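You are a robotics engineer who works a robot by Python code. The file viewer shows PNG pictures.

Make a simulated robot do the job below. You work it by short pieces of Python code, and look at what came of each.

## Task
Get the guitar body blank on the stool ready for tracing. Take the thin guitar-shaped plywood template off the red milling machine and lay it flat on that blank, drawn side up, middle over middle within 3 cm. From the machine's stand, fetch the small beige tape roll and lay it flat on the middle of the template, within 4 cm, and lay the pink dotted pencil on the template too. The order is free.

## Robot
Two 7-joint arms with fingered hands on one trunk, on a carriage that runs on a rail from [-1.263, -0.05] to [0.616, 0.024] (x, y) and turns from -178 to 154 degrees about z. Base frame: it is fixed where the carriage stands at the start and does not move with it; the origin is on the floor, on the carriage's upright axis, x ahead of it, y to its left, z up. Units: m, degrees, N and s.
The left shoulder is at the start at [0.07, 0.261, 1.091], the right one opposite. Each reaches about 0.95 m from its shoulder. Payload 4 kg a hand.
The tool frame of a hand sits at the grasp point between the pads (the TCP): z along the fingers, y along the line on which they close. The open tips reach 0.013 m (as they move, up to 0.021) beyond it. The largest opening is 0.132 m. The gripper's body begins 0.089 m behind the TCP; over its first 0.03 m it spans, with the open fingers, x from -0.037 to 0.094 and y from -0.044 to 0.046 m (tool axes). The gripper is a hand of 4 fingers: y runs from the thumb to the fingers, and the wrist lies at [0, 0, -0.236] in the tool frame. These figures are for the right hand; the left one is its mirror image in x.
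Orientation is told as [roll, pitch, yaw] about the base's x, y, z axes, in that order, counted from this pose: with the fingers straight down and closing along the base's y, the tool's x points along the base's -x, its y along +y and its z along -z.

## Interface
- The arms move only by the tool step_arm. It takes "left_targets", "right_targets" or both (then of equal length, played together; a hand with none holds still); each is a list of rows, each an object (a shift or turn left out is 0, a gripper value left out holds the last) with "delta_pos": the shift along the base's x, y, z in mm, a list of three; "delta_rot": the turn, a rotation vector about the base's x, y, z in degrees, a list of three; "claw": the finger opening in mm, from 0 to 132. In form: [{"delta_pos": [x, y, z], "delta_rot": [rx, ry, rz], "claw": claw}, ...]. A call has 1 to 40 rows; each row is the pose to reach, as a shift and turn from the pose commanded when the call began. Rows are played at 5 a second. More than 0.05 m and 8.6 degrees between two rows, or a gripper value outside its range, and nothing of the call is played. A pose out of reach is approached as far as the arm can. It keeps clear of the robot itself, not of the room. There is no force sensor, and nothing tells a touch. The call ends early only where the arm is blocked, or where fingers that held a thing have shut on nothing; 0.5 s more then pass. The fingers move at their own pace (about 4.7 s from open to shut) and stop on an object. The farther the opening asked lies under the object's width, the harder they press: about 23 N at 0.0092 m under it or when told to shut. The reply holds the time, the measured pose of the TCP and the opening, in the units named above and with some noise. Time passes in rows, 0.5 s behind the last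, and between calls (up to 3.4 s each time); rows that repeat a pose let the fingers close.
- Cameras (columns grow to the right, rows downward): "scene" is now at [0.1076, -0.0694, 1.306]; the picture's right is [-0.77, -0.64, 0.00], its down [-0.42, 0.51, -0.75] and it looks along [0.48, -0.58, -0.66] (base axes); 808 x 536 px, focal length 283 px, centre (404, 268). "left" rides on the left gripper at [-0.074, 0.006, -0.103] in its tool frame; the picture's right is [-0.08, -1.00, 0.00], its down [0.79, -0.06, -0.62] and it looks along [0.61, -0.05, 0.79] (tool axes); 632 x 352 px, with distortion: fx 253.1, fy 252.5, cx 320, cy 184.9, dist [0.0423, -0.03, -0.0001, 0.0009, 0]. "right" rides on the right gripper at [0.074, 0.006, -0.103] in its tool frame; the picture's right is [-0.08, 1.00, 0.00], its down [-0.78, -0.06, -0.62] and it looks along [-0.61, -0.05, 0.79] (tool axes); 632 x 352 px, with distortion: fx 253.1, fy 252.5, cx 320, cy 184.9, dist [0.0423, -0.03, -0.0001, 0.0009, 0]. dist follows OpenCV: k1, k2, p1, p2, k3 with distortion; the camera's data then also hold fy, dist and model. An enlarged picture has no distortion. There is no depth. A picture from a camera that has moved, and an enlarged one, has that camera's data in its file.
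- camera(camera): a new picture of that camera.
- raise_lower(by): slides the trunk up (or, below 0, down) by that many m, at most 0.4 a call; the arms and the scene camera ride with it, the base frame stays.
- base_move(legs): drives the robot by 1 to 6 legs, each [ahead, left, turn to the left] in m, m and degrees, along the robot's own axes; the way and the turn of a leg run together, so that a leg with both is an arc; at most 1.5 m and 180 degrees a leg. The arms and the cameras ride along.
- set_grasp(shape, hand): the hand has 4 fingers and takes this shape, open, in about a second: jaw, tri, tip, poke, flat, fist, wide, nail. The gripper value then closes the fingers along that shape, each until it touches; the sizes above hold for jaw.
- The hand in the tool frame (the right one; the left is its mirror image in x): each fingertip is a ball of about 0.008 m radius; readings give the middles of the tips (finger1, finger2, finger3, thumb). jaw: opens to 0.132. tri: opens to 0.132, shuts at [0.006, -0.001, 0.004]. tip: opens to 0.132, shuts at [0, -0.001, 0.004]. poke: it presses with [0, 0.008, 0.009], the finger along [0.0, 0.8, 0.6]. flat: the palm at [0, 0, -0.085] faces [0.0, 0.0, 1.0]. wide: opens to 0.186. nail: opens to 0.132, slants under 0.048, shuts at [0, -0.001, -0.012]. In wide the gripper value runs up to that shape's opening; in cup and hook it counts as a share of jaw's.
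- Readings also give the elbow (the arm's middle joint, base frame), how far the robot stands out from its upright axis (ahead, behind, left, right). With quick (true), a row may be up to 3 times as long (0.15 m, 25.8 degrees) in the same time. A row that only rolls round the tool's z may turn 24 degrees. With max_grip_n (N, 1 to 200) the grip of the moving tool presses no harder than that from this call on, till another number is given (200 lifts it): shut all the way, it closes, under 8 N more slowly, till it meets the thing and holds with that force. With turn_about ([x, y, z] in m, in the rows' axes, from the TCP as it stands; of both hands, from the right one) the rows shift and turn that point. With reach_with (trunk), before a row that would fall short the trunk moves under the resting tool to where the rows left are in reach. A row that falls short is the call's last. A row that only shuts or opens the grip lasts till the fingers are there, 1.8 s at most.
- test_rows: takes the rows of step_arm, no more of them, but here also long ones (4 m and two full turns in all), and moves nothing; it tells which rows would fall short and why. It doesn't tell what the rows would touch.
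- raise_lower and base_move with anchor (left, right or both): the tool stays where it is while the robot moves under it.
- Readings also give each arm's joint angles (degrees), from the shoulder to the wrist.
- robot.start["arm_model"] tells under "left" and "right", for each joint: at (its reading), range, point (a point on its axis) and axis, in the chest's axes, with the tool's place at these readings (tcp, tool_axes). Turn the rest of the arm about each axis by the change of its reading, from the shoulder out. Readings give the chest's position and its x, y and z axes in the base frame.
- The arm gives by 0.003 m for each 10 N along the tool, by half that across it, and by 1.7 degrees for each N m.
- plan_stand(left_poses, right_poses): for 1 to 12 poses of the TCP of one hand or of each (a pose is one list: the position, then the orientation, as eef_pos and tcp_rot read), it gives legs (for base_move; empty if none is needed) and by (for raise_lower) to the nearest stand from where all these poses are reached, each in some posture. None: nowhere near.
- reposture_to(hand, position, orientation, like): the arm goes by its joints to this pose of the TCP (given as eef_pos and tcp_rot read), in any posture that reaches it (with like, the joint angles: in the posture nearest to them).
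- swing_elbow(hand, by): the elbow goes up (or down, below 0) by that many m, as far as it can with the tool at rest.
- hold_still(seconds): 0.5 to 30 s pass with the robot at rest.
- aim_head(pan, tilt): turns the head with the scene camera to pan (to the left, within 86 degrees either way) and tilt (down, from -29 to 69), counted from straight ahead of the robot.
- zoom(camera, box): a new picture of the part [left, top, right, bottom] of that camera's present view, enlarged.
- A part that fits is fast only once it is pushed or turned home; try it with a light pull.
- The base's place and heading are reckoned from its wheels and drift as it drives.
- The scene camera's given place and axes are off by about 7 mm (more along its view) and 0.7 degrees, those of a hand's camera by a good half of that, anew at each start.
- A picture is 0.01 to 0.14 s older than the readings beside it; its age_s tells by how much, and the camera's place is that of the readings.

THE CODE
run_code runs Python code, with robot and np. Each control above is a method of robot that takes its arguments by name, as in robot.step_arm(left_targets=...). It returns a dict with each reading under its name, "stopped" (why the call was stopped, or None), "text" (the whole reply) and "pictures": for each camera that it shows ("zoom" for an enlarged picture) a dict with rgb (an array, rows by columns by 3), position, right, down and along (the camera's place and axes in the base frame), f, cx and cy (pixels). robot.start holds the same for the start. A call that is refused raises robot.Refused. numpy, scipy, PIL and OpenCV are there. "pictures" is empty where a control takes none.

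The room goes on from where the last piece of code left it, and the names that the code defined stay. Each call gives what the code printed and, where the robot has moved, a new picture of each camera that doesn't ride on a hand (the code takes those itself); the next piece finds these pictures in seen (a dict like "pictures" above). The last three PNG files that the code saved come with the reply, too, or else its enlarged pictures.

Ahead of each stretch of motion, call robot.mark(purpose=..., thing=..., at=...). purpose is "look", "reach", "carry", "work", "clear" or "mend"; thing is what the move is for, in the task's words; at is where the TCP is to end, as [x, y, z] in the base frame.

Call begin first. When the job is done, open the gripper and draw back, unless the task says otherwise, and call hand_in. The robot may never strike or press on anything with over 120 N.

Request:
begin()

```text
The code runs in /workdir/runs/start0.
time: 0.0
left_eef_pos: [0.5913, 0.3946, 1.0149]
left_tcp_rot: [-0.1, 0.0, 0.0]
left_finger_gap: 0.1316
left_shape: jaw
left_fingertips: [[-0.0232, 0.0739, 0.005], [-0.0003, 0.0742, 0.0055], [0.0228, 0.0741, 0.0059], [0.0, -0.0762, 0.0042]]
left_joint angles: [113.3, 52.8, -101.5, 73.5, -78.6, 100.8, -69.6]
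left_elbow: [0.3008, 0.5396, 1.1838]
right_eef_pos: [0.4285, -0.4914, 0.9929]
right_tcp_rot: [-0.1, 0.0, 0.1]
right_finger_gap: 0.1319
right_shape: jaw
right_fingertips: [[0.0239, 0.0737, 0.0044], [0.0002, 0.0743, 0.0057], [-0.0224, 0.0736, 0.0046], [0.0003, -0.0754, 0.0032]]
right_joint angles: [64.9, 81.4, -37.1, 123.8, 103.3, -115.2, -46.3]
right_elbow: [0.1448, -0.6278, 1.0811]
trunk travel left (down, up): [-0.569, 0.371]
robot x, y, heading: [-0.0023, -0.0022, -0.1]
stands out: [0.83, 1.477, 0.611, 0.702]
chest position: [0.0002, 0.0001, 1.091]
chest axes: [[1.0, 0.0, 0.0], [0.0, 1.0, 0.0], [0.0, 0.0, 1.0]]
head pan, tilt: [-50.3, 41.4]
at 0 s; pictures: scene
```

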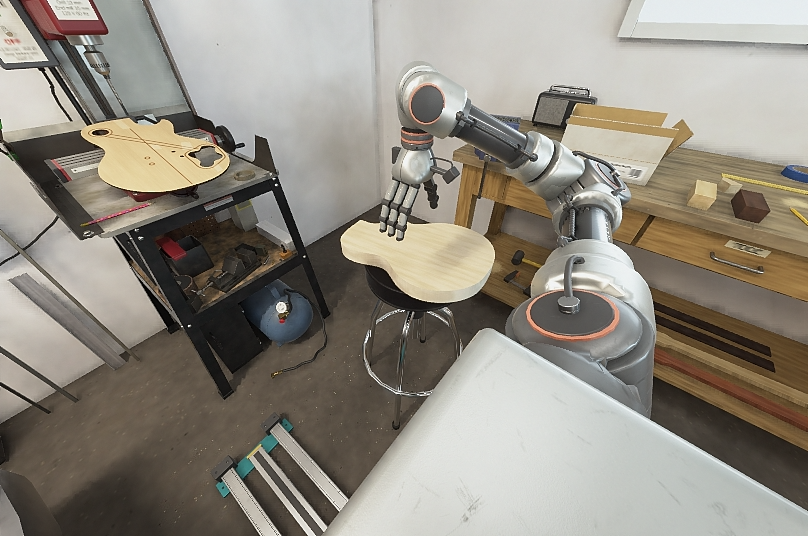

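```python
from PIL import Image
import cv2, json
print(robot.start.keys())
S0=robot.start['pictures']['scene']
print({k:v for k,v in S0.items() if k!='rgb'})
print(robot.start['arm_model'])
def save(p,name): Image.fromarray(p['rgb']).save(name)
z1=robot.zoom(camera='scene',box=[30,90,290,262])['pictures']['zoom']; save(z1,'z1.png')
z2=robot.zoom(camera='scene',box=[320,190,520,323])['pictures']['zoom']; save(z2,'z2.png')
print({k:v for k,v in z1.items() if k!='rgb'}, z1['rgb'].shape)
```

```text
dict_keys(['stopped', 'text', 'time', 'left_eef_pos', 'left_tcp_rot', 'left_finger_gap', 'left_shape', 'left_fingertips', 'left_joint angles', 'left_elbow', 'right_eef_pos', 'right_tcp_rot', 'right_finger_gap', 'right_shape', 'right_fingertips', 'right_joint angles', 'right_elbow', 'trunk travel left (down, up)', 'robot x, y, heading', 'stands out', 'chest position', 'chest axes', 'head pan, tilt', 'pictures', 'arm_model'])
{'position': array([ 0.1076, -0.0694,  1.306 ]), 'right': array([-0.7693, -0.6389,  0.    ]), 'down': array([-0.4222,  0.5084, -0.7505]), 'along': array([ 0.4795, -0.5774, -0.6608]), 'f': 283.1, 'cx': 404.0, 'cy': 268.0, 'age_s': 0.047}
{'left': {'at': [113.27, 52.84, -101.51, 73.52, -78.64, 100.81, -69.58], 'range': [[-66.0, 170.0], [-23.0, 147.0], [-147.0, 147.0], [2.0, 144.0], [-164.0, 164.0], [-115.0, 115.0], [-172.0, 172.0]], 'point': [[0.07, 0.1879, 0.0], [0.07, 0.261, 0.0], [0.132, 0.3501, 0.0267], [0.3017, 0.5394, 0.0929], [0.4087, 0.5325, 0.1188], [0.5931, 0.395, 0.161], [0.5931, 0.395, 0.106]], 'axis': [[0.0, -1.0, 0.0], [-0.3951, 0.0, 0.9186], [-0.5549, -0.7969, -0.2387], [0.241, 0.1206, -0.963], [-0.9209, 0.3415, -0.1878], [0.3477, 0.9376, -0.0001], [-0.0002, 0.0001, 1.0]], 'slides': [False, False, False, False, False, False, False], 'tcp': [0.5931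, 0.395, -0.0754], 'tool_axes': [[-1.0, -0.0014, -0.0002], [-0.0014, 1.0, -0.0001], [0.0002, -0.0001, -1.0]]}, 'right': {'at': [64.89, 81.39, -37.1, 123.82, 103.31, -115.17, -46.29], 'range': [[-66.0, 170.0], [-23.0, 147.0], [-147.0, 147.0], [2.0, 144.0], [-164.0, 164.0], [-115.0, 115.0], [-172.0, 172.0]], 'point': [[0.07, -0.188, 0.0], [0.07, -0.2611, 0.0], [0.0852, -0.3716, -0.0071], [0.148, -0.6266, -0.009], [0.2361, -0.5847, 0.0425], [0.4278, -0.491, 0.138], [0.4278, -0.491, 0.083]], 'axis': [[0.0, -1.0, 0.0], [-0.4243, 0.0, -0.9055], [0.1355, -0.9887, -0.0635], [-0.4581, -0.1194, 0.8808], [0.6544, 0.6253, 0.4251], [0.6908, -0.723, 0.0], [-0.0001, -0.0001, -1.0]], 'slides': [False, False, False, False, False, False, False], 'tcp': [0.4278, -0.491, -0.0983], 'tool_axes': [[-1.0, 0.0003, 0.0001], [0.0003, 1.0, -0.0001], [-0.0001, -0.0001, -1.0]]}}
{'position': array([ 0.1076, -0.0694,  1.306 ]), 'right': array([-0.7693, -0.6389,  0.    ]), 'down': array([-0.4222,  0.5084, -0.7505]), 'along': array([ 0.4795, -0.5774, -0.6608]), 'f': 879.9, 'cx': 1162.3, 'cy': 553.9, 'age_s': 0.047} (536, 808, 3)
at 0 s; pictures: z1.png, z2.png
```

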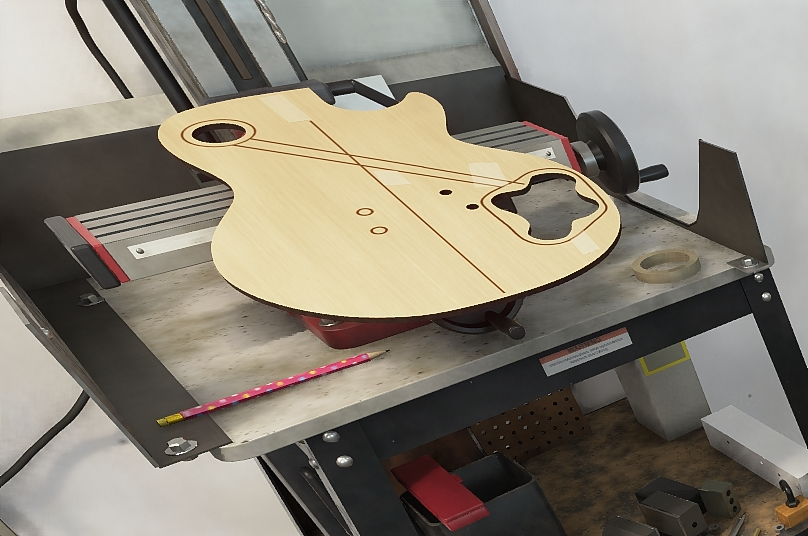

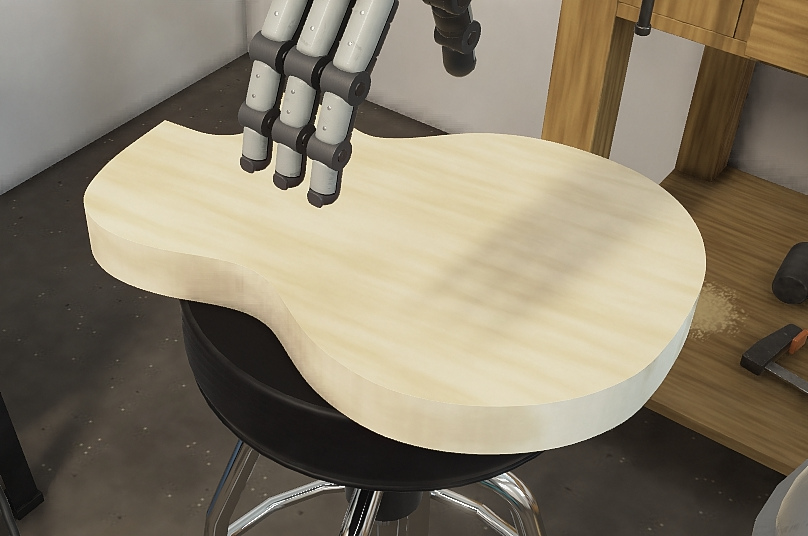

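```python
L0=robot.camera(camera='left')['pictures']['left']; save(L0,'l.png')
R0=robot.camera(camera='right')['pictures']['right']; save(R0,'r.png')
def meta(p): return {k:v for k,v in p.items() if k!='rgb'}
print(meta(L0)); print(meta(R0))
```

```text
{'position': array([0.6669, 0.4006, 1.1194]), 'right': array([ 7.840e-02, -9.969e-01, -4.000e-04]), 'down': array([-0.785 , -0.062 ,  0.6164]), 'along': array([-0.6144, -0.048 , -0.7875]), 'f': 253.1, 'cx': 320.0, 'cy': 184.9, 'fy': 252.5, 'dist': array([ 0.0423, -0.03  , -0.0001,  0.0009,  0.    ]), 'model': 'radial', 'age_s': 0.037}
{'position': array([ 0.3537, -0.4851,  1.0953]), 'right': array([7.78e-02, 9.97e-01, 5.00e-04]), 'down': array([ 0.7849, -0.0615,  0.6165]), 'along': array([ 0.6147, -0.0476, -0.7873]), 'f': 253.1, 'cx': 320.0, 'cy': 184.9, 'fy': 252.5, 'dist': array([ 0.0423, -0.03  , -0.0001,  0.0009,  0.    ]), 'model': 'radial', 'age_s': 0.022}
at 0 s; pictures: l.png, r.png
```

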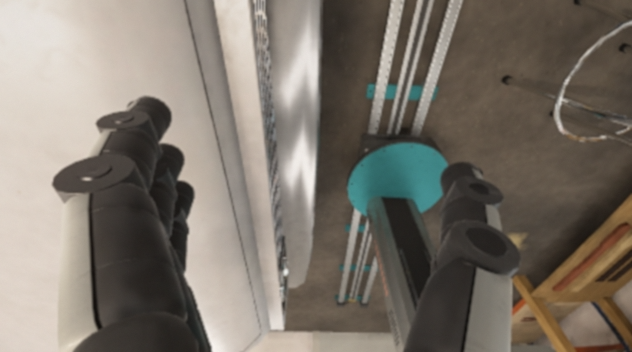

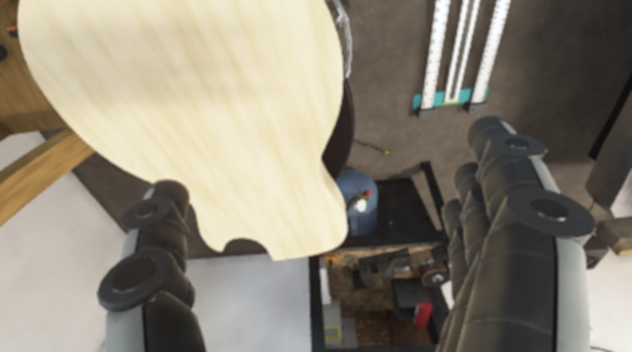

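```python
def ray(p,u,v):
    if 'dist' in p and p['dist'] is not None:
        K=np.array([[p['f'],0,p['cx']],[0,p.get('fy',p['f']),p['cy']],[0,0,1.]])
        x,y=cv2.undistortPoints(np.array([[[u,v]]],float),K,np.array(p['dist'],float))[0,0]
    else:
        x=(u-p['cx'])/p['f']; y=(v-p['cy'])/p.get('fy',p['f'])
    d=np.array(p['along'])+x*np.array(p['right'])+y*np.array(p['down'])
    return np.array(p['position']),d/np.linalg.norm(d)
def onz(p,u,v,z):
    o,d=ray(p,u,v); return o+d*(z-o[2])/d[2]
def proj(p,X):
    X=np.atleast_2d(X)-p['position']
    c=np.stack([X@p['right'],X@p['down'],X@p['along']],1)
    if 'dist' in p:
        K=np.array([[p['f'],0,p['cx']],[0,p.get('fy',p['f']),p['cy']],[0,0,1.]])
        return cv2.projectPoints(c,np.zeros(3),np.zeros(3),K,np.array(p['dist'],float))[0][:,0]
    return np.stack([p['cx']+p['f']*c[:,0]/c[:,2],p['cy']+p.get('fy',p['f'])*c[:,1]/c[:,2]],1)
def tri(*obs):
    A=np.zeros((3,3));b=np.zeros(3);rs=[]
    for p,u,v in obs:
        o,d=ray(p,u,v);M=np.eye(3)-np.outer(d,d);A+=M;b+=M@o;rs.append((o,M))
    X=np.linalg.solve(A,b)
    return X,[round(float(np.linalg.norm(M@(X-o))),4) for o,M in rs]
np.set_printoptions(precision=4,suppress=True)
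print(tri((z2,165,121),(R0,274,260)))
print('stand feet',onz(S0,226,396,0),onz(S0,326,316,0),onz(S0,173,332,0))
print('stool feet',onz(S0,396,428,0),onz(S0,422,341,0))
zr=robot.zoom(camera='right',box=[180,170,500,350])['pictures']['zoom']; save(zr,'zr.png')
z3=robot.zoom(camera='scene',box=[0,0,300,200])['pictures']['zoom']; save(z3,'z3.png')
```

```text
(array([ 0.7347, -0.5981,  0.8122]), [0.0053, 0.0053])
stand feet [1.1161 0.0013 0.    ] [ 1.1349 -0.5917  0.    ] [1.6987 0.0232 0.    ]
stool feet [ 0.4237 -0.3968  0.    ] [ 0.5994 -0.8138  0.    ]
at 0 s; pictures: zr.png, z3.png
```

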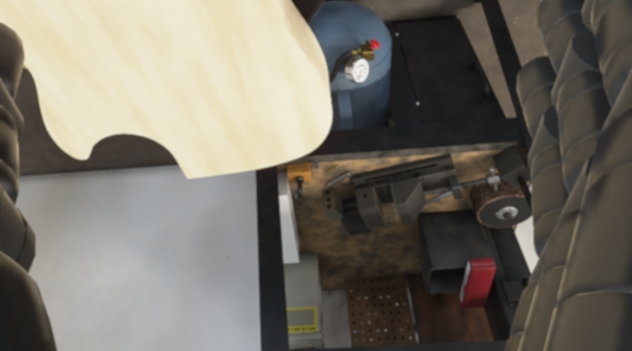

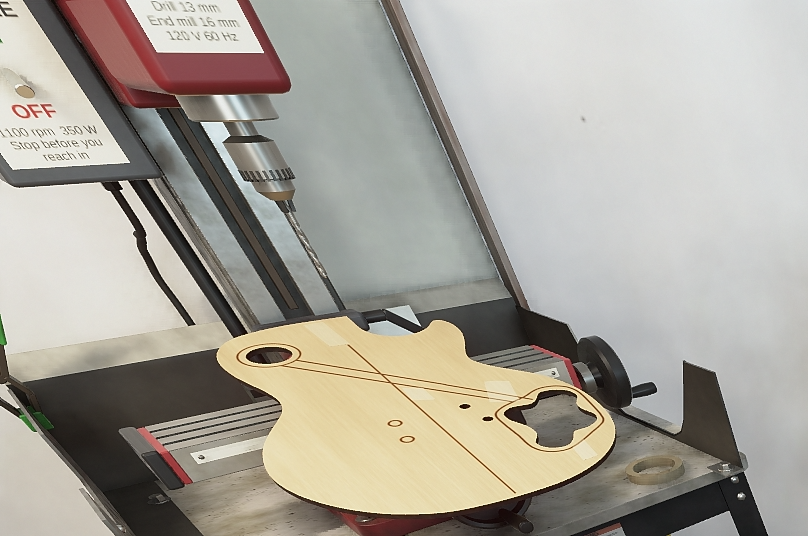

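```python
robot.mark(purpose='look',thing='template on the milling machine',at=[0.4285,-0.4914,0.9929])
r=robot.aim_head(pan=-8,tilt=22)
print(r['text'])
S1=r['pictures']['scene'] if r['pictures'] else robot.camera(camera='scene')['pictures']['scene']
print(meta(S1))
```

```text
time: 1.5
left_eef_pos: [0.5913, 0.3945, 1.0149]
left_tcp_rot: [-0.1, 0.0, 0.0]
left_finger_gap: 0.1316
left_shape: jaw
left_fingertips: [[-0.0232, 0.0739, 0.005], [-0.0003, 0.0742, 0.0055], [0.0228, 0.0741, 0.0059], [0.0, -0.0762, 0.0042]]
left_joint angles: [113.3, 52.8, -101.5, 73.5, -78.6, 100.8, -69.6]
left_elbow: [0.3008, 0.5396, 1.1838]
right_eef_pos: [0.4285, -0.4914, 0.9929]
right_tcp_rot: [-0.1, 0.0, 0.1]
right_finger_gap: 0.1319
right_shape: jaw
right_fingertips: [[0.0239, 0.0737, 0.0044], [0.0002, 0.0743, 0.0057], [-0.0224, 0.0736, 0.0046], [0.0003, -0.0754, 0.0032]]
right_joint angles: [64.9, 81.4, -37.1, 123.8, 103.3, -115.2, -46.3]
right_elbow: [0.1448, -0.6278, 1.0811]
trunk travel left (down, up): [-0.569, 0.371]
robot x, y, heading: [-0.0023, -0.0022, -0.1]
stands out: [0.83, 1.477, 0.611, 0.702]
chest position: [0.0002, 0.0001, 1.091]
chest axes: [[1.0, 0.0, 0.0], [0.0, 1.0, 0.0], [0.0, 0.0, 1.0]]
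head pan, tilt: [-7.9, 21.9]
{'position': array([ 0.1494, -0.0138,  1.3386]), 'right': array([-0.1376, -0.9905,  0.    ]), 'down': array([-0.37  ,  0.0514, -0.9276]), 'along': array([ 0.9188, -0.1277, -0.3735]), 'f': 283.1, 'cx': 404.0, 'cy': 268.0, 'age_s': 0.041}
at 1 s; pictures: scene
```

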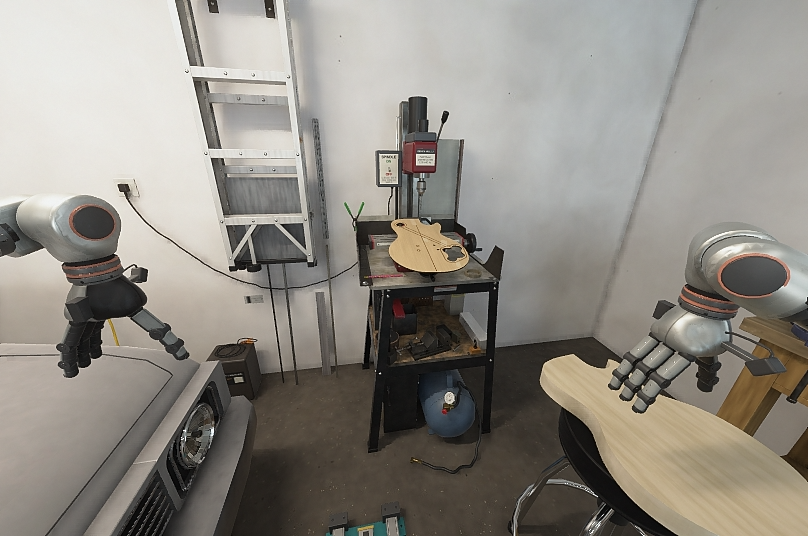

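```python
z4=robot.zoom(camera='scene',box=[350,195,510,301])['pictures']['zoom']; save(z4,'z4.png')
z5=robot.zoom(camera='scene',box=[300,80,570,260])['pictures']['zoom']; save(z5,'z5.png')
z6=robot.zoom(camera='scene',box=[510,338,808,536])['pictures']['zoom']; save(z6,'z6.png')
```

```text
at 1 s; pictures: z4.png, z5.png, z6.png
```

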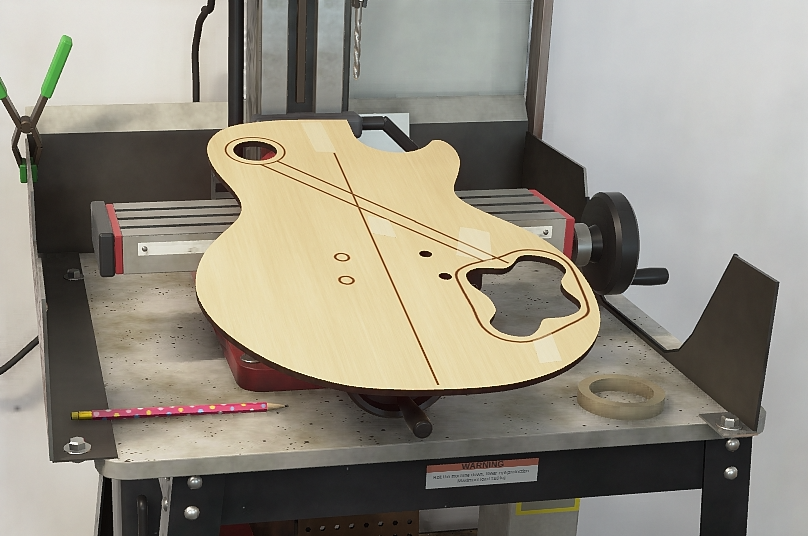

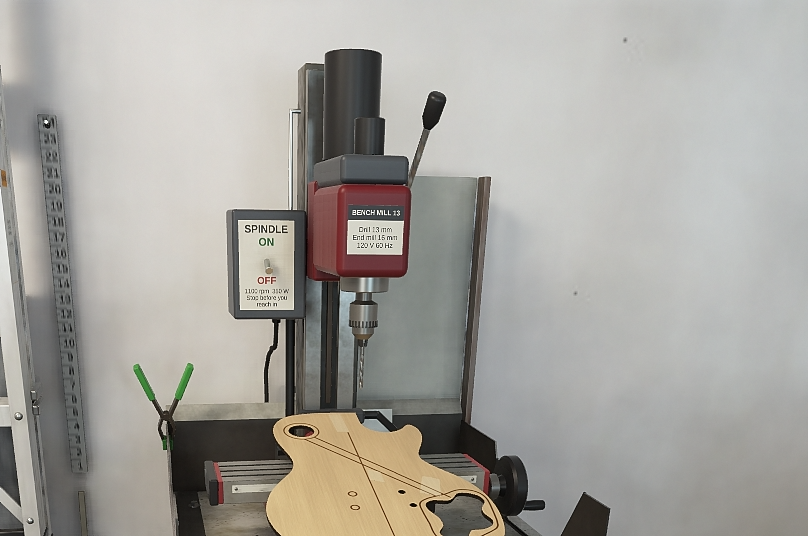

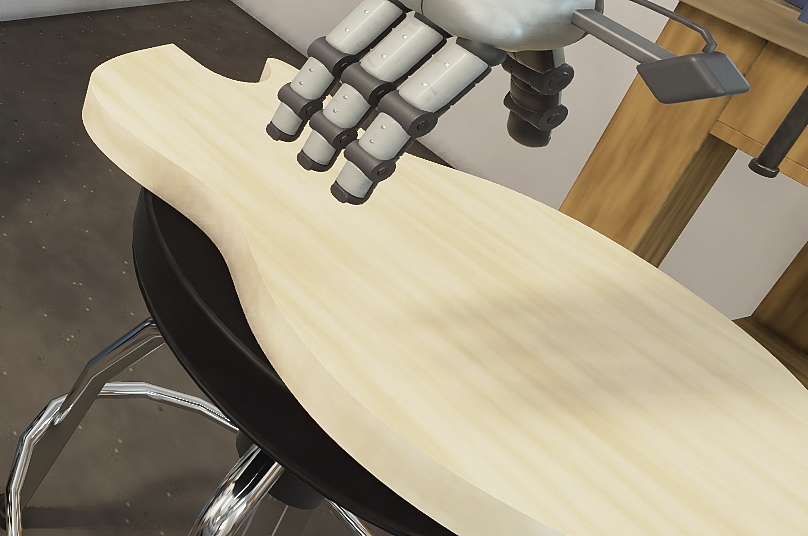

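```python
pairs={'line_near':((505,293),(438,385)),'line_far':((311,121),(335,153)),'hole1':((446,192),(425,254)),'hole2':((472,207),(445,276)),'c1':((365,212),(341,257)),'c2':((379,231),(346,280)),
'pen_tip':((388,350),(288,405)),'pen_end':((157,423),(72,415)),'tape':((666,261),(621,391)),'boltL':((180,444),(77,442)),'boltR':((748,262),(729,421))}
for k,(a,b) in pairs.items(): print(k,tri((z1,*a),(z4,*b)))
print(tri((z2,165,121),(R0,274,260),(z6,173,44)))
print(tri((z2,165,121),(zr,188,178),(z6,173,44)))
print(onz(S1,372,451,0),onz(S1,486,433,0))
```

```text
line_near (array([ 1.1661, -0.2908,  0.9085]), [0.0055, 0.0055])
line_far (array([ 1.5201, -0.2713,  1.0134]), [0.0068, 0.0068])
hole1 (array([ 1.3505, -0.3236,  0.9591]), [0.0067, 0.0067])
hole2 (array([ 1.3135, -0.3324,  0.9494]), [0.0059, 0.0059])
c1 (array([ 1.3538, -0.2473,  0.9582]), [0.0063, 0.0063])
c2 (array([ 1.3149, -0.2442,  0.9491]), [0.0057, 0.0057])
pen_tip (array([ 1.3151, -0.1935,  0.8332]), [0.0055, 0.0055])
pen_end (array([ 1.2904, -0.0016,  0.8454]), [0.005, 0.005])
tape (array([ 1.3173, -0.5077,  0.829 ]), [0.0073, 0.0073])
boltL (array([ 1.2782, -0.0047,  0.8252]), [0.005, 0.005])
boltR (array([ 1.2643, -0.5899,  0.8161]), [0.0062, 0.0062])
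(array([ 0.7478, -0.6023,  0.8002]), [0.0068, 0.0073, 0.007])
(array([ 0.7473, -0.6019,  0.801 ]), [0.007, 0.0079, 0.0072])
[1.1057 0.0103 0.    ] [ 1.1207 -0.577   0.    ]
at 1 s; pictures: none, as the robot has not moved
```

```python
def hires(cam='scene',n=4):
    W,H=(808,536) if cam=='scene' else (632,352)
    rows=[];first=None
    for j in range(n):
        row=[]
        for i in range(n):
            p=robot.zoom(camera=cam,box=[W*i/n,H*j/n,W*(i+1)/n,H*(j+1)/n])['pictures']['zoom']
            if first is None: first=p
            row.append(p['rgb'])
        rows.append(np.hstack(row))
    q=dict(first); q['rgb']=np.vstack(rows); return q
H1=hires(); print(meta(H1),H1['rgb'].shape)
robot.mark(purpose='reach',thing='plywood template',at=[0.78,-0.478,0.993])
r=robot.base_move(legs=[[0.35,0.0138,0]])
print(r['text'])
H2=hires(); print(meta(H2))
z7=robot.zoom(camera='scene',box=[335,215,575,374])['pictures']['zoom']; save(z7,'z7.png')
```

```text
{'position': array([ 0.1494, -0.0138,  1.3386]), 'right': array([-0.1376, -0.9905,  0.    ]), 'down': array([-0.37  ,  0.0514, -0.9276]), 'along': array([ 0.9188, -0.1277, -0.3735]), 'f': 1132.5, 'cx': 1616.0, 'cy': 1072.0, 'age_s': 0.041} (2144, 3232, 3)
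time: 4.1
left_eef_pos: [0.9263, 0.4097, 1.0144]
left_tcp_rot: [-0.1, 0.0, 0.0]
left_finger_gap: 0.1316
left_shape: jaw
left_fingertips: [[-0.0232, 0.0739, 0.005], [-0.0003, 0.0742, 0.0055], [0.0228, 0.0741, 0.0059], [0.0, -0.0762, 0.0042]]
left_joint angles: [113.3, 52.8, -101.5, 73.5, -78.7, 100.8, -69.6]
left_elbow: [0.6333, 0.5543, 1.1856]
right_eef_pos: [0.7611, -0.4778, 0.9914]
right_tcp_rot: [-0.1, 0.0, 0.1]
right_finger_gap: 0.1319
right_shape: jaw
right_fingertips: [[0.0239, 0.0737, 0.0044], [0.0002, 0.0743, 0.0057], [-0.0224, 0.0736, 0.0046], [0.0003, -0.0754, 0.0032]]
right_joint angles: [64.9, 81.4, -37.1, 123.8, 103.3, -115.2, -46.3]
right_elbow: [0.4815, -0.6157, 1.0815]
trunk travel left (down, up): [-0.569, 0.371]
robot x, y, heading: [0.332, 0.0158, 0.2]
stands out: [0.694, 1.811, 0.611, 0.702]
chest position: [0.3332, 0.0137, 1.0916]
chest axes: [[1.0, 0.0001, -0.0006], [-0.0001, 1.0, -0.0002], [0.0006, 0.0002, 1.0]]
head pan, tilt: [-7.9, 21.9]
{'position': array([ 0.4836, -0.0002,  1.3385]), 'right': array([-0.1374, -0.9905,  0.0002]), 'down': array([-0.3705,  0.0512, -0.9274]), 'along': array([ 0.9186, -0.1275, -0.374 ]), 'f': 1132.5, 'cx': 1616.0, 'cy': 1072.0, 'age_s': 0.049}
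at 4 s; pictures: scene, z7.png
```

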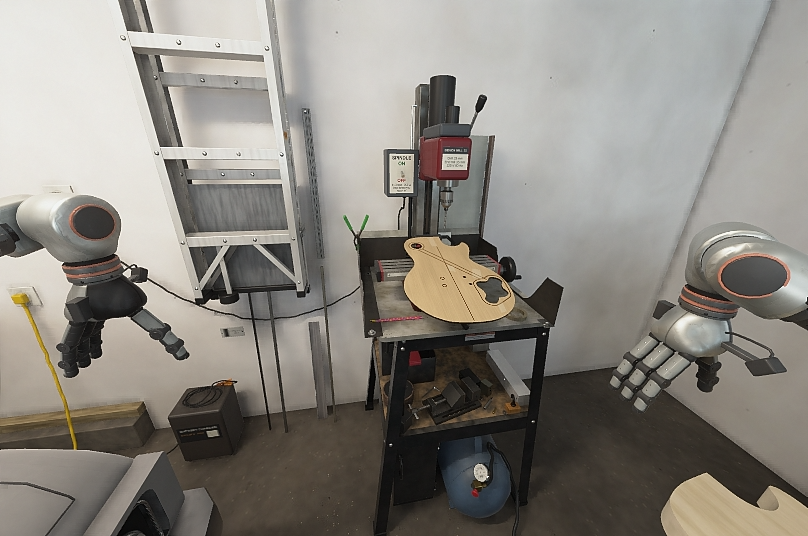

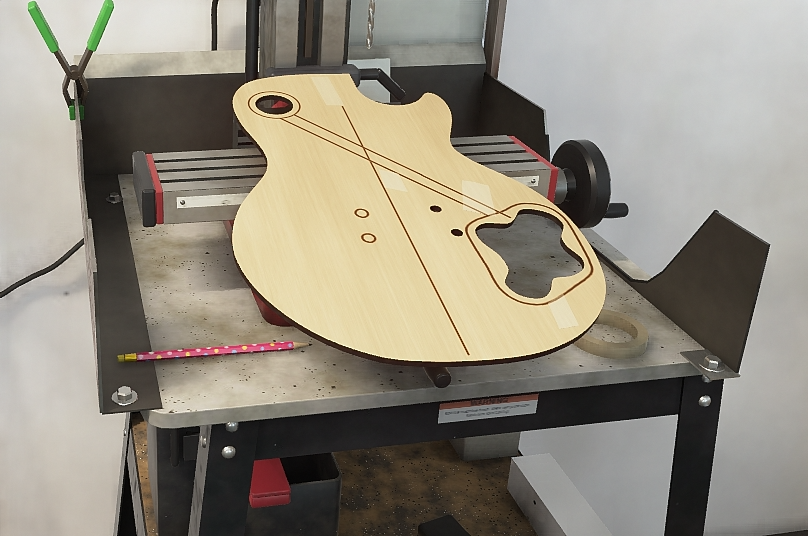

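```python
third={'line_near':(469,355),'line_far':(342,106),'hole1':(435.5,209),'hole2':(456.5,232.5),'c1':(362,213),'c2':(369,238),
'pen_tip':(313,344),'pen_end':(118,358),'boltL':(124,392),'boltR':(712,360)}
for k,c in third.items():
    a,b=pairs[k]; print(k,tri((z4,*b),(z7,*c)),tri((z1,*a),(z4,*b),(z7,*c)))
print('crank',tri((z1,517,333),(z4,423,430),(z7,443,381)))
print('drill',tri((z4,357,79),(z7,369,49)))
# features for a bundle adjustment
sift=cv2.SIFT_create(nfeatures=8000,contrastThreshold=0.02)
def feats(p):
    if '_kp' not in p:
        g=cv2.cvtColor(p['rgb'],cv2.COLOR_RGB2GRAY); kp,de=sift.detectAndCompute(g,None)
        p['_kp']=np.array([k.pt for k in kp])+0.5-0.25; p['_de']=de
    return p['_kp'],p['_de']
def meta(p): return {k:v for k,v in p.items() if k!='rgb' and k[0]!='_'}
def match(p,q,ratio=0.7,tol=0.02):
    k1,d1=feats(p);k2,d2=feats(q)
    ms=cv2.BFMatcher().knnMatch(d1,d2,k=2); out=[]
    for m,n in ms:
        if m.distance<ratio*n.distance:
            a=k1[m.queryIdx];b=k2[m.trainIdx]
            X,e=tri((p,*a),(q,*b))
            dist=(X-p['position'])@p['along']
            if e[0]<tol*abs(dist) and 0.2<dist<4: out.append((m.queryIdx,m.trainIdx,a,b,X))
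    return out
for nm,(p,q) in {'H1H2':(H1,H2),'z1H1':(z1,H1),'z3H1':(z3,H1),'S0H1':(S0,H1),'z2H1':(z2,H1),'z1H2':(z1,H2)}.items():
    try: print(nm,len(match(p,q)))
    except Exception as e: print(nm,e)
```

```text
line_near (array([ 1.0722, -0.2623,  0.9448]), [0.0005, 0.0005]) (array([ 1.0848, -0.2703,  0.9396]), [0.0077, 0.0049, 0.0034])
line_far (array([ 1.4335, -0.2506,  1.0292]), [0.0, 0.0]) (array([ 1.4552, -0.2591,  1.0259]), [0.0093, 0.0049, 0.0047])
hole1 (array([ 1.2459, -0.2927,  0.9879]), [0.0003, 0.0003]) (array([ 1.2658, -0.3029,  0.9825]), [0.009, 0.0054, 0.0042])
hole2 (array([ 1.2131, -0.3015,  0.9791]), [0.0002, 0.0002]) (array([ 1.2309, -0.3111,  0.9738]), [0.0081, 0.0049, 0.0039])
c1 (array([ 1.2408, -0.222 ,  0.9902]), [0.0008, 0.0008]) (array([ 1.2611, -0.2306,  0.9844]), [0.0084, 0.0054, 0.0035])
c2 (array([ 1.2074, -0.2199,  0.9815]), [0.0006, 0.0006]) (array([ 1.2254, -0.2278,  0.9759]), [0.0078, 0.0049, 0.0035])
pen_tip (array([ 1.2188, -0.176 ,  0.8716]), [0.0009, 0.0009]) (array([ 1.2297, -0.1815,  0.8674]), [0.0075, 0.0048, 0.003])
pen_end (array([1.2172, 0.0009, 0.8736]), [0.0003, 0.0003]) (array([ 1.2187, -0.0025,  0.8742]), [0.0071, 0.0038, 0.0033])
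boltL (array([ 1.1635, -0.0026,  0.8741]), [0.0004, 0.0004]) (array([ 1.1717, -0.0064,  0.8705]), [0.0078, 0.0043, 0.0037])
boltR (array([ 1.1534, -0.5295,  0.8647]), [0.0009, 0.0009]) (array([ 1.1692, -0.5434,  0.8572]), [0.008, 0.006, 0.0029])
crank (array([ 1.1407, -0.2748,  0.8782]), [0.0078, 0.0047, 0.0036])
drill (array([ 1.352 , -0.2534,  1.1122]), [0.0003, 0.0003])
H1H2 431
z1H1 75
z3H1 32
S0H1 52
z2H1 9
z1H2 14
at 4 s; pictures: none, as the robot has not moved
```

```python
from scipy.spatial.transform import Rotation as Rot
from scipy.optimize import least_squares
def corr(p,c,db=None):
    Rm=np.stack([p['right'],p['down'],p['along']],1)
    U,_,Vt=np.linalg.svd(Rm); Rm=U@Vt
    R2=Rm@Rot.from_rotvec(np.radians(c[:3])).as_matrix()
    pos=p['position']+Rm@np.array(c[3:6])
    if db is not None:
        Rz=Rot.from_euler('z',db[2],degrees=True).as_matrix(); R2=Rz@R2; pos=pos+np.array([db[0],db[1],0])
    q=dict(p); q.update(position=pos,right=R2[:,0],down=R2[:,1],along=R2[:,2]); return q
def rays(p,uv):
    uv=np.asarray(uv,float)
    if 'dist' in p:
        K=np.array([[p['f'],0,p['cx']],[0,p.get('fy',p['f']),p['cy']],[0,0,1.]])
        xy=cv2.undistortPoints(uv[:,None,:],K,np.array(p['dist'],float))[:,0]
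    else: xy=(uv-[p['cx'],p['cy']])/[p['f'],p.get('fy',p['f'])]
    d=p['along']+xy[:,:1]*p['right']+xy[:,1:]*p['down']
    return d/np.linalg.norm(d,axis=1,keepdims=True)
def epi(p,q,a,b):
    d1=rays(p,a);d2=rays(q,b);t=q['position']-p['position'];t/=np.linalg.norm(t)
    n1=np.cross(t,d1);n2=np.cross(t,d2)
    return np.sum(n1*d2,1)/np.sqrt((n1**2).sum(1)+(n2**2).sum(1))
sets=[]
for p,q,mv in [(H1,H2,1),(z1,H1,0),(z3,H1,0),(S0,H1,0),(z2,H1,0),(z1,H2,1),(z3,H2,1)]:
    m=match(p,q)
    if mv: m=[x for x in m if np.linalg.norm(x[2]-x[3])>3]
    if m: sets.append((p,q,mv,np.array([x[2] for x in m]),np.array([x[3] for x in m])))
def res(x):
    r=[]
    for p,q,mv,a,b in sets:
        s=0.5/min(p['f'],q['f'])
        r.append(epi(corr(p,x[:6]),corr(q,x[:6],x[6:9] if mv else None),a,b)/s)
    r.append(x[:3]/0.5);r.append(x[3:6]/0.005);r.append(x[6:9]/[0.003,0.002,0.2])
    return np.concatenate(r)
sol=least_squares(res,np.zeros(9),loss='soft_l1',x_scale=[1,1,1,.01,.01,.01,.01,.01,1])
sol=least_squares(res,sol.x,loss='cauchy',f_scale=1.5,x_scale=[1,1,1,.01,.01,.01,.01,.01,1])
print(sol.x,np.median(abs(res(np.zeros(9)))),np.median(abs(sol.fun)))
print(np.sqrt(np.diag(np.linalg.inv(sol.jac.T@sol.jac))))
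CS=sol.x[:6];DB=sol.x[6:]
for k,c in third.items():
    a,b=pairs[k]; print(k,tri((corr(z1,CS),*a),(corr(z4,CS),*b),(corr(z7,CS,DB),*c)),tri((corr(z1,CS),*a),(corr(z4,CS),*b))[0])
R_DOWN=np.diag([-1.,1,-1])
def rotm(rpy): return Rot.from_euler('xyz',rpy,degrees=True).as_matrix()@R_DOWN
def rpy(Rm): return Rot.from_matrix(Rm@R_DOWN.T).as_euler('xyz',degrees=True)
def tips(r,h): return np.array(r[h+'_eef_pos'])+np.array(r[h+'_fingertips'])@rotm(r[h+'_tcp_rot']).T
ims=[]
for h in ['left','right']:
    T=tips(robot.start,h); im=H1['rgb'].copy()
    for col,P in [((255,0,0),H1),((0,255,0),corr(H1,CS))]:
        for (u,v),X in zip(proj(P,T),T): cv2.circle(im,(int(u),int(v)),int(0.008*P['f']/((X-P['position'])@P['along'])),col,1)
    u,v=proj(H1,T.mean(0))[0].astype(int); ims.append(im[v-150:v+150,u-400:u+400] if h=='right' else im[v-150:v+150,100:900])
Image.fromarray(np.vstack(ims)).save('t.png')
```

```text
[ 0.0305  0.4435 -0.5992 -0.0046  0.0002 -0.0135  0.0002  0.0006 -0.0287] 1.584537179962683 0.4270939969977782
[0.0148 0.1013 0.0744 0.0028 0.0048 0.0035 0.003  0.0008 0.0192]
line_near (array([ 1.0639, -0.2651,  0.9493]), [0.0003, 0.0003, 0.0]) [ 1.0676 -0.266   0.9479]
line_far (array([ 1.4299, -0.2538,  1.0332]), [0.0001, 0.0003, 0.0002]) [ 1.4236 -0.2528  1.0346]
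hole1 (array([ 1.2419, -0.2969,  0.9918]), [0.0006, 0.0004, 0.0002]) [ 1.2524 -0.2994  0.9887]
hole2 (array([ 1.2068, -0.3048,  0.9836]), [0.0002, 0.0002, 0.0]) [ 1.208  -0.3051  0.9833]
c1 (array([ 1.2395, -0.226 ,  0.9921]), [0.0004, 0.0007, 0.0004]) [ 1.2574 -0.2289  0.9866]
c2 (array([ 1.2039, -0.2232,  0.9839]), [0.0003, 0.0004, 0.0003]) [ 1.2136 -0.2248  0.9807]
pen_tip (array([ 1.2119, -0.1793,  0.8741]), [0.0006, 0.0002, 0.0007]) [ 1.2135 -0.1792  0.8732]
pen_end (array([ 1.2084, -0.0013,  0.8754]), [0.0002, 0.0004, 0.0002]) [ 1.1993 -0.0017  0.8792]
boltL (array([ 1.1605, -0.0052,  0.8723]), [0.0009, 0.0008, 0.0007]) [ 1.1868 -0.0048  0.861 ]
boltR (array([ 1.1437, -0.5344,  0.8721]), [0.0008, 0.0004, 0.0011]) [ 1.1484 -0.5363  0.8696]
at 4 s; pictures: t.png
```

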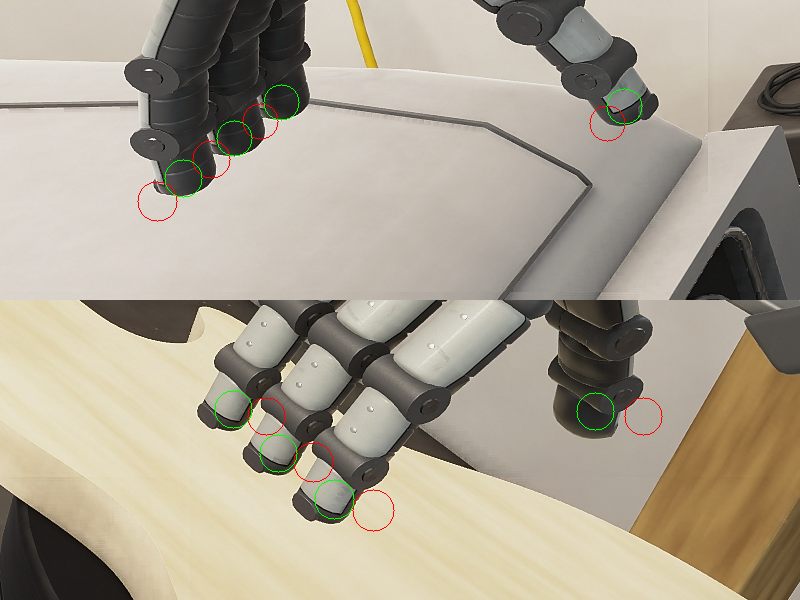

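```python
TL=tips(robot.start,'left');TR=tips(robot.start,'right')
uL,vL=proj(H1,TL.mean(0))[0].astype(int);uR,vR=proj(H1,TR.mean(0))[0].astype(int)
obsL=np.array([(186,177),(236,138),(287,101),(630,103)])+[100,vL-150]
obsR=np.array([(326,198),(271,153),(224,112),(584,112)])+[uR-400,vR-150]
print(proj(corr(H1,CS),TL),obsL,proj(corr(H1,CS),TR),obsR)
def near(P,O): return np.array([o-P[np.argmin(np.linalg.norm(P-o,axis=1))] for o in O])
def res2(x):
    P=corr(H1,x[:6]); return np.concatenate([res(x),near(proj(P,TL),obsL).ravel()/5,near(proj(P,TR),obsR).ravel()/7])
sol=least_squares(res2,sol.x,loss='cauchy',f_scale=1.5,x_scale=[1,1,1,.01,.01,.01,.01,.01,1]);print(sol.x)
CS=sol.x[:6];DB=sol.x[6:]
Z1,Z4,Z7=corr(z1,CS),corr(z4,CS),corr(z7,CS,DB)
PT={k:tri((Z1,*pairs[k][0]),(Z4,*pairs[k][1]),(Z7,*c))[0] for k,c in third.items()}
for k in PT: print(k,PT[k])
print('crank',tri((Z1,517,333),(Z4,423,430),(Z7,443,381)),'drill',tri((Z4,357,79),(Z7,369,49)))
def woodmask(p,seed):
    im=p['rgb'].astype(int)
    m=((im[...,0]>150)&(im[...,0]-im[...,2]>40)&(im[...,1]>125)&(im[...,0]-im[...,1]<60)).astype(np.uint8)
    m=cv2.morphologyEx(m,cv2.MORPH_OPEN,np.ones((3,3)))
    n,lab=cv2.connectedComponents(m); return (lab==lab[seed[1],seed[0]]).astype(np.uint8)
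def outline(m):
    cs,_=cv2.findContours(m,cv2.RETR_EXTERNAL,cv2.CHAIN_APPROX_NONE); return max(cs,key=len)[:,0]+0.5
O4=outline(woodmask(z4,(280,260)));O7=outline(woodmask(z7,(300,220)));O1=outline(woodmask(z1,(300,230)))
Q=np.array([PT[k] for k in ['line_near','line_far','hole1','hole2','c1','c2']])
print(np.linalg.lstsq(np.c_[Q[:,0]-1.2,Q[:,1]+0.26,np.ones(6)],Q[:,2],rcond=None)[0])
def onplane(p,uv,pl):
    d=rays(p,uv);o=p['position'];n=np.array([-pl[0],-pl[1],1.]);P0=np.array([1.2,-0.26,pl[2]])
    return o+d*(((P0-o)@n)/(d@n))[:,None]
from scipy.spatial import cKDTree
def rpl(pl):
    A=onplane(Z7,O7,pl);t=cKDTree(A)
    return np.r_[t.query(onplane(Z4,O4,pl))[0],t.query(onplane(Z1,O1,pl))[0]]
s=least_squares(rpl,[0.23,0,0.98],loss='cauchy',f_scale=0.002,diff_step=None,x_scale=[.1,.1,.01]);PL=s.x;print(PL,np.median(s.fun))
import matplotlib; matplotlib.use('Agg'); import matplotlib.pyplot as plt
```

```text
[[ 381.6718 1418.0583]
 [ 334.5895 1454.5074]
 [ 283.7653 1494.3593]
 [ 724.7194 1422.3724]] [[ 286 1493]
 [ 336 1454]
 [ 387 1417]
 [ 730 1419]] [[2568.37   1630.6339]
 [2512.0912 1584.6356]
 [2467.6075 1540.1539]
 [2829.2197 1542.8012]] [[2560 1629]
 [2505 1584]
 [2458 1543]
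 [2818 1543]]
[ 0.0295  0.4552 -0.5902 -0.0039 -0.0005 -0.0156 -0.0014  0.0005 -0.0309]
line_near [ 1.0559 -0.2638  0.9537]
line_far [ 1.4178 -0.2523  1.0373]
hole1 [ 1.2321 -0.2953  0.996 ]
hole2 [ 1.1974 -0.3032  0.9879]
c1 [ 1.2295 -0.2249  0.9964]
c2 [ 1.1944 -0.2221  0.9882]
pen_tip [ 1.2026 -0.1786  0.8791]
pen_end [ 1.1992 -0.0019  0.8804]
boltL [ 1.1519 -0.0057  0.8773]
boltR [ 1.1353 -0.5314  0.8769]
crank (array([ 1.1118, -0.2694,  0.8927]), [0.0003, 0.0003, 0.0001]) drill (array([ 1.3432, -0.2556,  1.1188]), [0.0005, 0.0005])
[0.2295 0.0121 0.9884]
[0.2353 0.0114 0.989 ] 0.0006627919881151726
Traceback (most recent call last):
  File "code10", line 34, in <module>
    import matplotlib; matplotlib.use('Agg'); import matplotlib.pyplot as plt
    ^^^^^^^^^^^^^^^^^
ModuleNotFoundError: No module named 'matplotlib'
at 4 s; pictures: none, as the robot has not moved
```

```python
def ortho(p,zf,x0,x1,y0,y1,s=0.001):
    xs=np.arange(x1,x0,-s);ys=np.arange(y1,y0,-s);X,Y=np.meshgrid(xs,ys,indexing='ij')
    Z=zf(X,Y) if callable(zf) else np.full_like(X,zf)
    uv=proj(p,np.stack([X,Y,Z],-1).reshape(-1,3)).reshape(*X.shape,2).astype(np.float32)-0.5
    im=cv2.remap(p['rgb'],uv[...,0],uv[...,1],cv2.INTER_LINEAR)
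    return im
def grid(im,x1,y1,s=0.001,st=0.05):
    im=im.copy();H,W=im.shape[:2]
    for x in np.arange(np.floor(x1/st)*st,x1-H*s,-st):
        v=int(round((x1-x)/s));im[min(v,H-1),::4]=(0,120,255);cv2.putText(im,'%.2f'%x,(0,v),0,0.35,(0,0,255))
    for y in np.arange(np.floor(y1/st)*st,y1-W*s,-st):
        u=int(round((y1-y)/s));im[::4,min(u,W-1)]=(0,120,255);cv2.putText(im,'%.2f'%y,(u,10),0,0.35,(0,0,255))
    return im
def dots(im,P,x1,y1,col,s=0.001):
    for q in P: cv2.circle(im,(int(round((y1-q[1])/s)),int(round((x1-q[0])/s))),0,col,-1)
TO=onplane(Z7,O7,PL)
nT=np.array([-PL[0],-PL[1],1]);nT/=np.linalg.norm(nT)
ln,lf=onplane(Z7,[third['line_near'],third['line_far']],PL)
aT=(lf-ln)/np.linalg.norm(lf-ln);bT=np.cross(nT,aT)
T2=np.c_[(TO-ln)@aT,(TO-ln)@bT]
print(ln,lf,aT,np.degrees(np.arctan2(aT[1],aT[0])),T2.min(0),T2.max(0))
M=cv2.moments((T2*1000).astype(np.float32));print('area',M['m00']/1e6,'centroid',M['m10']/M['m00'],M['m01']/M['m00'])
zf=lambda X,Y: PL[2]+PL[0]*(X-1.2)+PL[1]*(Y+0.26)
Image.fromarray(grid(ortho(Z7,zf,0.98,1.6,-0.55,0.02),1.6,0.02)).save('o1.png')
z8=robot.zoom(camera='scene',box=[648,430,808,536])['pictures']['zoom']; save(z8,'z8.png')
Z2,Z6=corr(z2,CS),corr(z6,CS)
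print(tri((Z2,165,121),(zr,188,178),(Z6,173,44)),tri((Z2,165,121),(Z6,173,44)))
Image.fromarray(np.hstack([grid(ortho(P,0.8,0.15,0.8,-0.82,-0.35),0.8,-0.35) for P in (Z2,Z6,R0)])).save('o2.png')
```

```text
[ 1.0545 -0.2631  0.9548] [ 1.4123 -0.2506  1.0391] [0.9728 0.0341 0.2292] 2.0092865986604354 [-0.0066 -0.1591] [0.4391 0.1566]
area 0.10228208278392019 centroid 197.7305421371599 1.7617501110822755
(array([ 0.73  , -0.5959,  0.8153]), [0.0031, 0.0067, 0.0037]) (array([ 0.715 , -0.5831,  0.8238]), [0.0001, 0.0001])
at 4 s; pictures: o1.png, z8.png, o2.png
```

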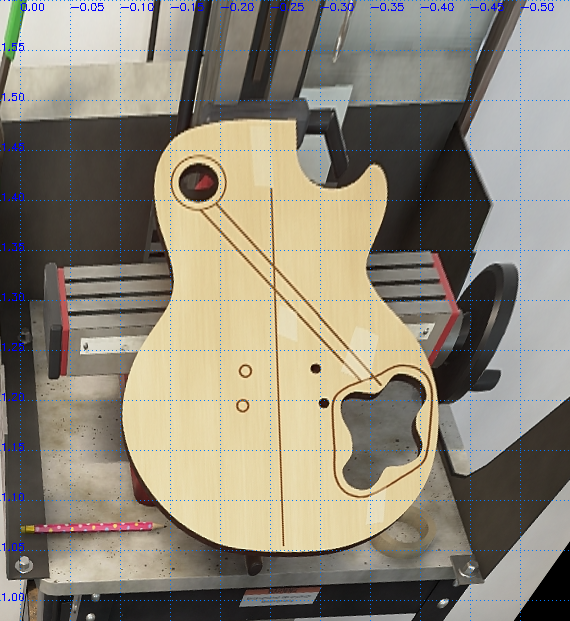

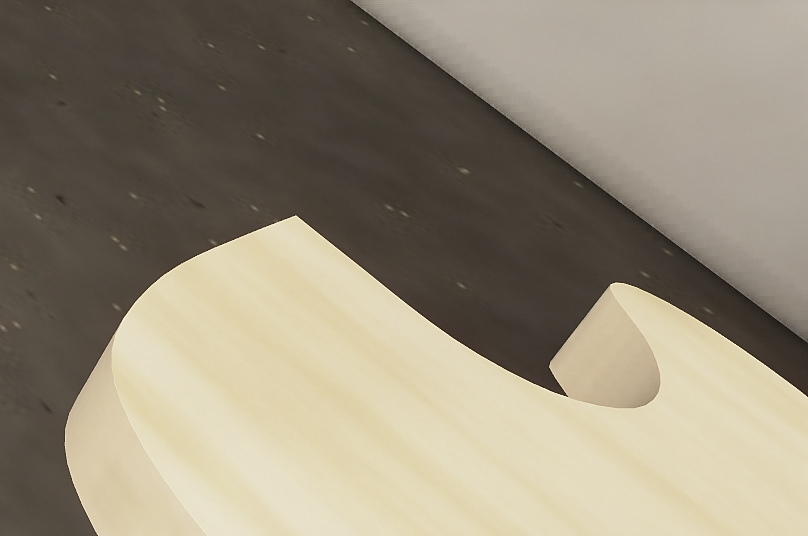

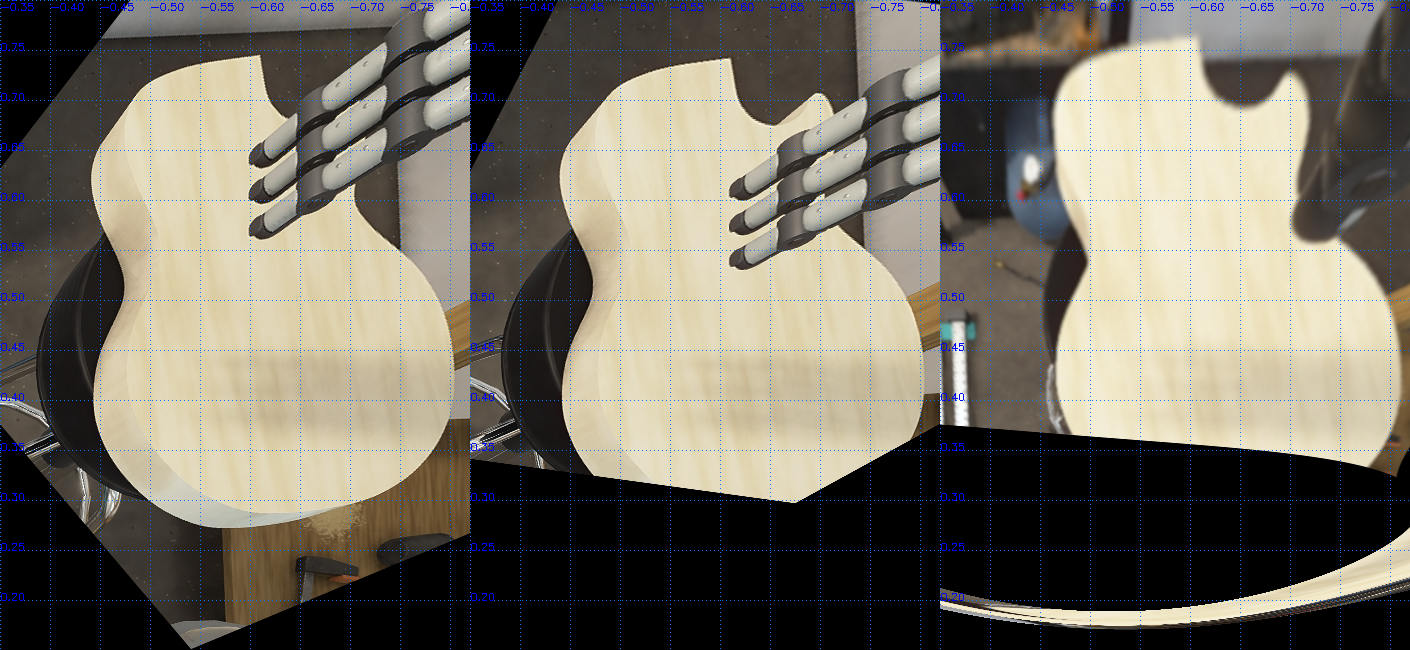

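```python
Z8=corr(z8,CS,DB)
Xc,e=tri((Z2,165,121),(Z6,173,44),(Z8,296,216));print(Xc,e)
ZB=Xc[2]
bp=[(165,121),(140,139),(112,163),(92,184),(84,203),(100,227),(130,241),(180,251),(230,258),(262,276),(290,312),(330,355),(380,386),(440,403),(500,406),(560,400),(620,380),(670,343),(697,300),(706,258),(695,218),(660,184),(610,159),(550,141),(490,133),(440,135),(395,138),(360,132),(190,130),(225,135)]
BO=np.array([onz(Z2,u,v,ZB) for u,v in bp]+[onz(Z8,u,v,ZB) for u,v in [(614,283),(700,323),(800,393),(660,380),(630,408),(560,394),(480,356),(400,300),(200,257),(140,303),(113,360),(150,462)]])
def place2(P2,x):
    c,s_=np.cos(np.radians(x[2])),np.sin(np.radians(x[2])); return P2@np.array([[c,s_],[-s_,c]])+x[:2]
midT=(T2.min(0)+T2.max(0))/2; T2c=T2-midT
f=lambda x: cKDTree(place2(T2c*x[3:5],x)).query(BO[:,:2])[0]
s=least_squares(f,[0.5,-0.58,8,1,1],x_scale=[.01,.01,1,.02,.02]);print(s.x,abs(s.fun).max(),np.median(s.fun));BP=s.x
im=ortho(Z2,ZB,0.2,0.8,-0.82,-0.35);dots(im,place2(T2c,BP),0.8,-0.35,(255,0,0));Image.fromarray(grid(im,0.8,-0.35)).save('o2.png')
z9=robot.zoom(camera='scene',box=[400,270,534,359])['pictures']['zoom']; save(z9,'z9.png')
Image.fromarray(np.vstack([cv2.resize(z1['rgb'][260:380,380:620],None,fx=4,fy=4,interpolation=cv2.INTER_CUBIC),cv2.resize(z4['rgb'][350:470,290:530],None,fx=4,fy=4,interpolation=cv2.INTER_CUBIC)])).point(lambda v:255*(v/255)**0.6).save('t.png')
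print('stand front',[onz(Z7,u,v,0.87) for u,v in [(165,413),(400,391),(690,361)]])
print('bench',[onz(corr(S0,CS),u,v,0.88) for u,v in [(455,152),(640,207),(800,240)]])
print('right wheel',tri((Z4,610,192),(Z7,580,140)),tri((Z4,612,294),(Z7,583,228)),tri((Z4,664,276),(Z7,623,210)))
print('fin top',tri((Z4,735,254),(Z7,716,210)),tri((Z4,778,281),(Z7,770,244)))
```

```text
[ 0.7241 -0.5915  0.816 ] [0.0004, 0.0005, 0.0001]
[ 0.5033 -0.607  10.6878  1.0028  1.0029] 0.003956817632847569 0.0008034991860937948
stand front [array([ 1.1279, -0.0379,  0.87  ]), array([ 1.1343, -0.2411,  0.87  ]), array([ 1.1474, -0.5198,  0.87  ])]
bench [array([ 0.7405, -1.184 ,  0.88  ]), array([ 0.0366, -1.1538,  0.88  ]), array([-0.3266, -1.2321,  0.88  ])]
right wheel (array([ 1.3706, -0.5044,  1.0061]), [0.0002, 0.0002]) (array([ 1.33  , -0.5005,  0.9205]), [0.0003, 0.0003]) (array([ 1.3602, -0.5624,  0.9256]), [0.0002, 0.0002])
fin top (array([ 1.1881, -0.5434,  1.0017]), [0.0002, 0.0002]) (array([ 1.1162, -0.545 ,  1.0022]), [0.0001, 0.0001])
at 4 s; pictures: o2.png, z9.png, t.png
```

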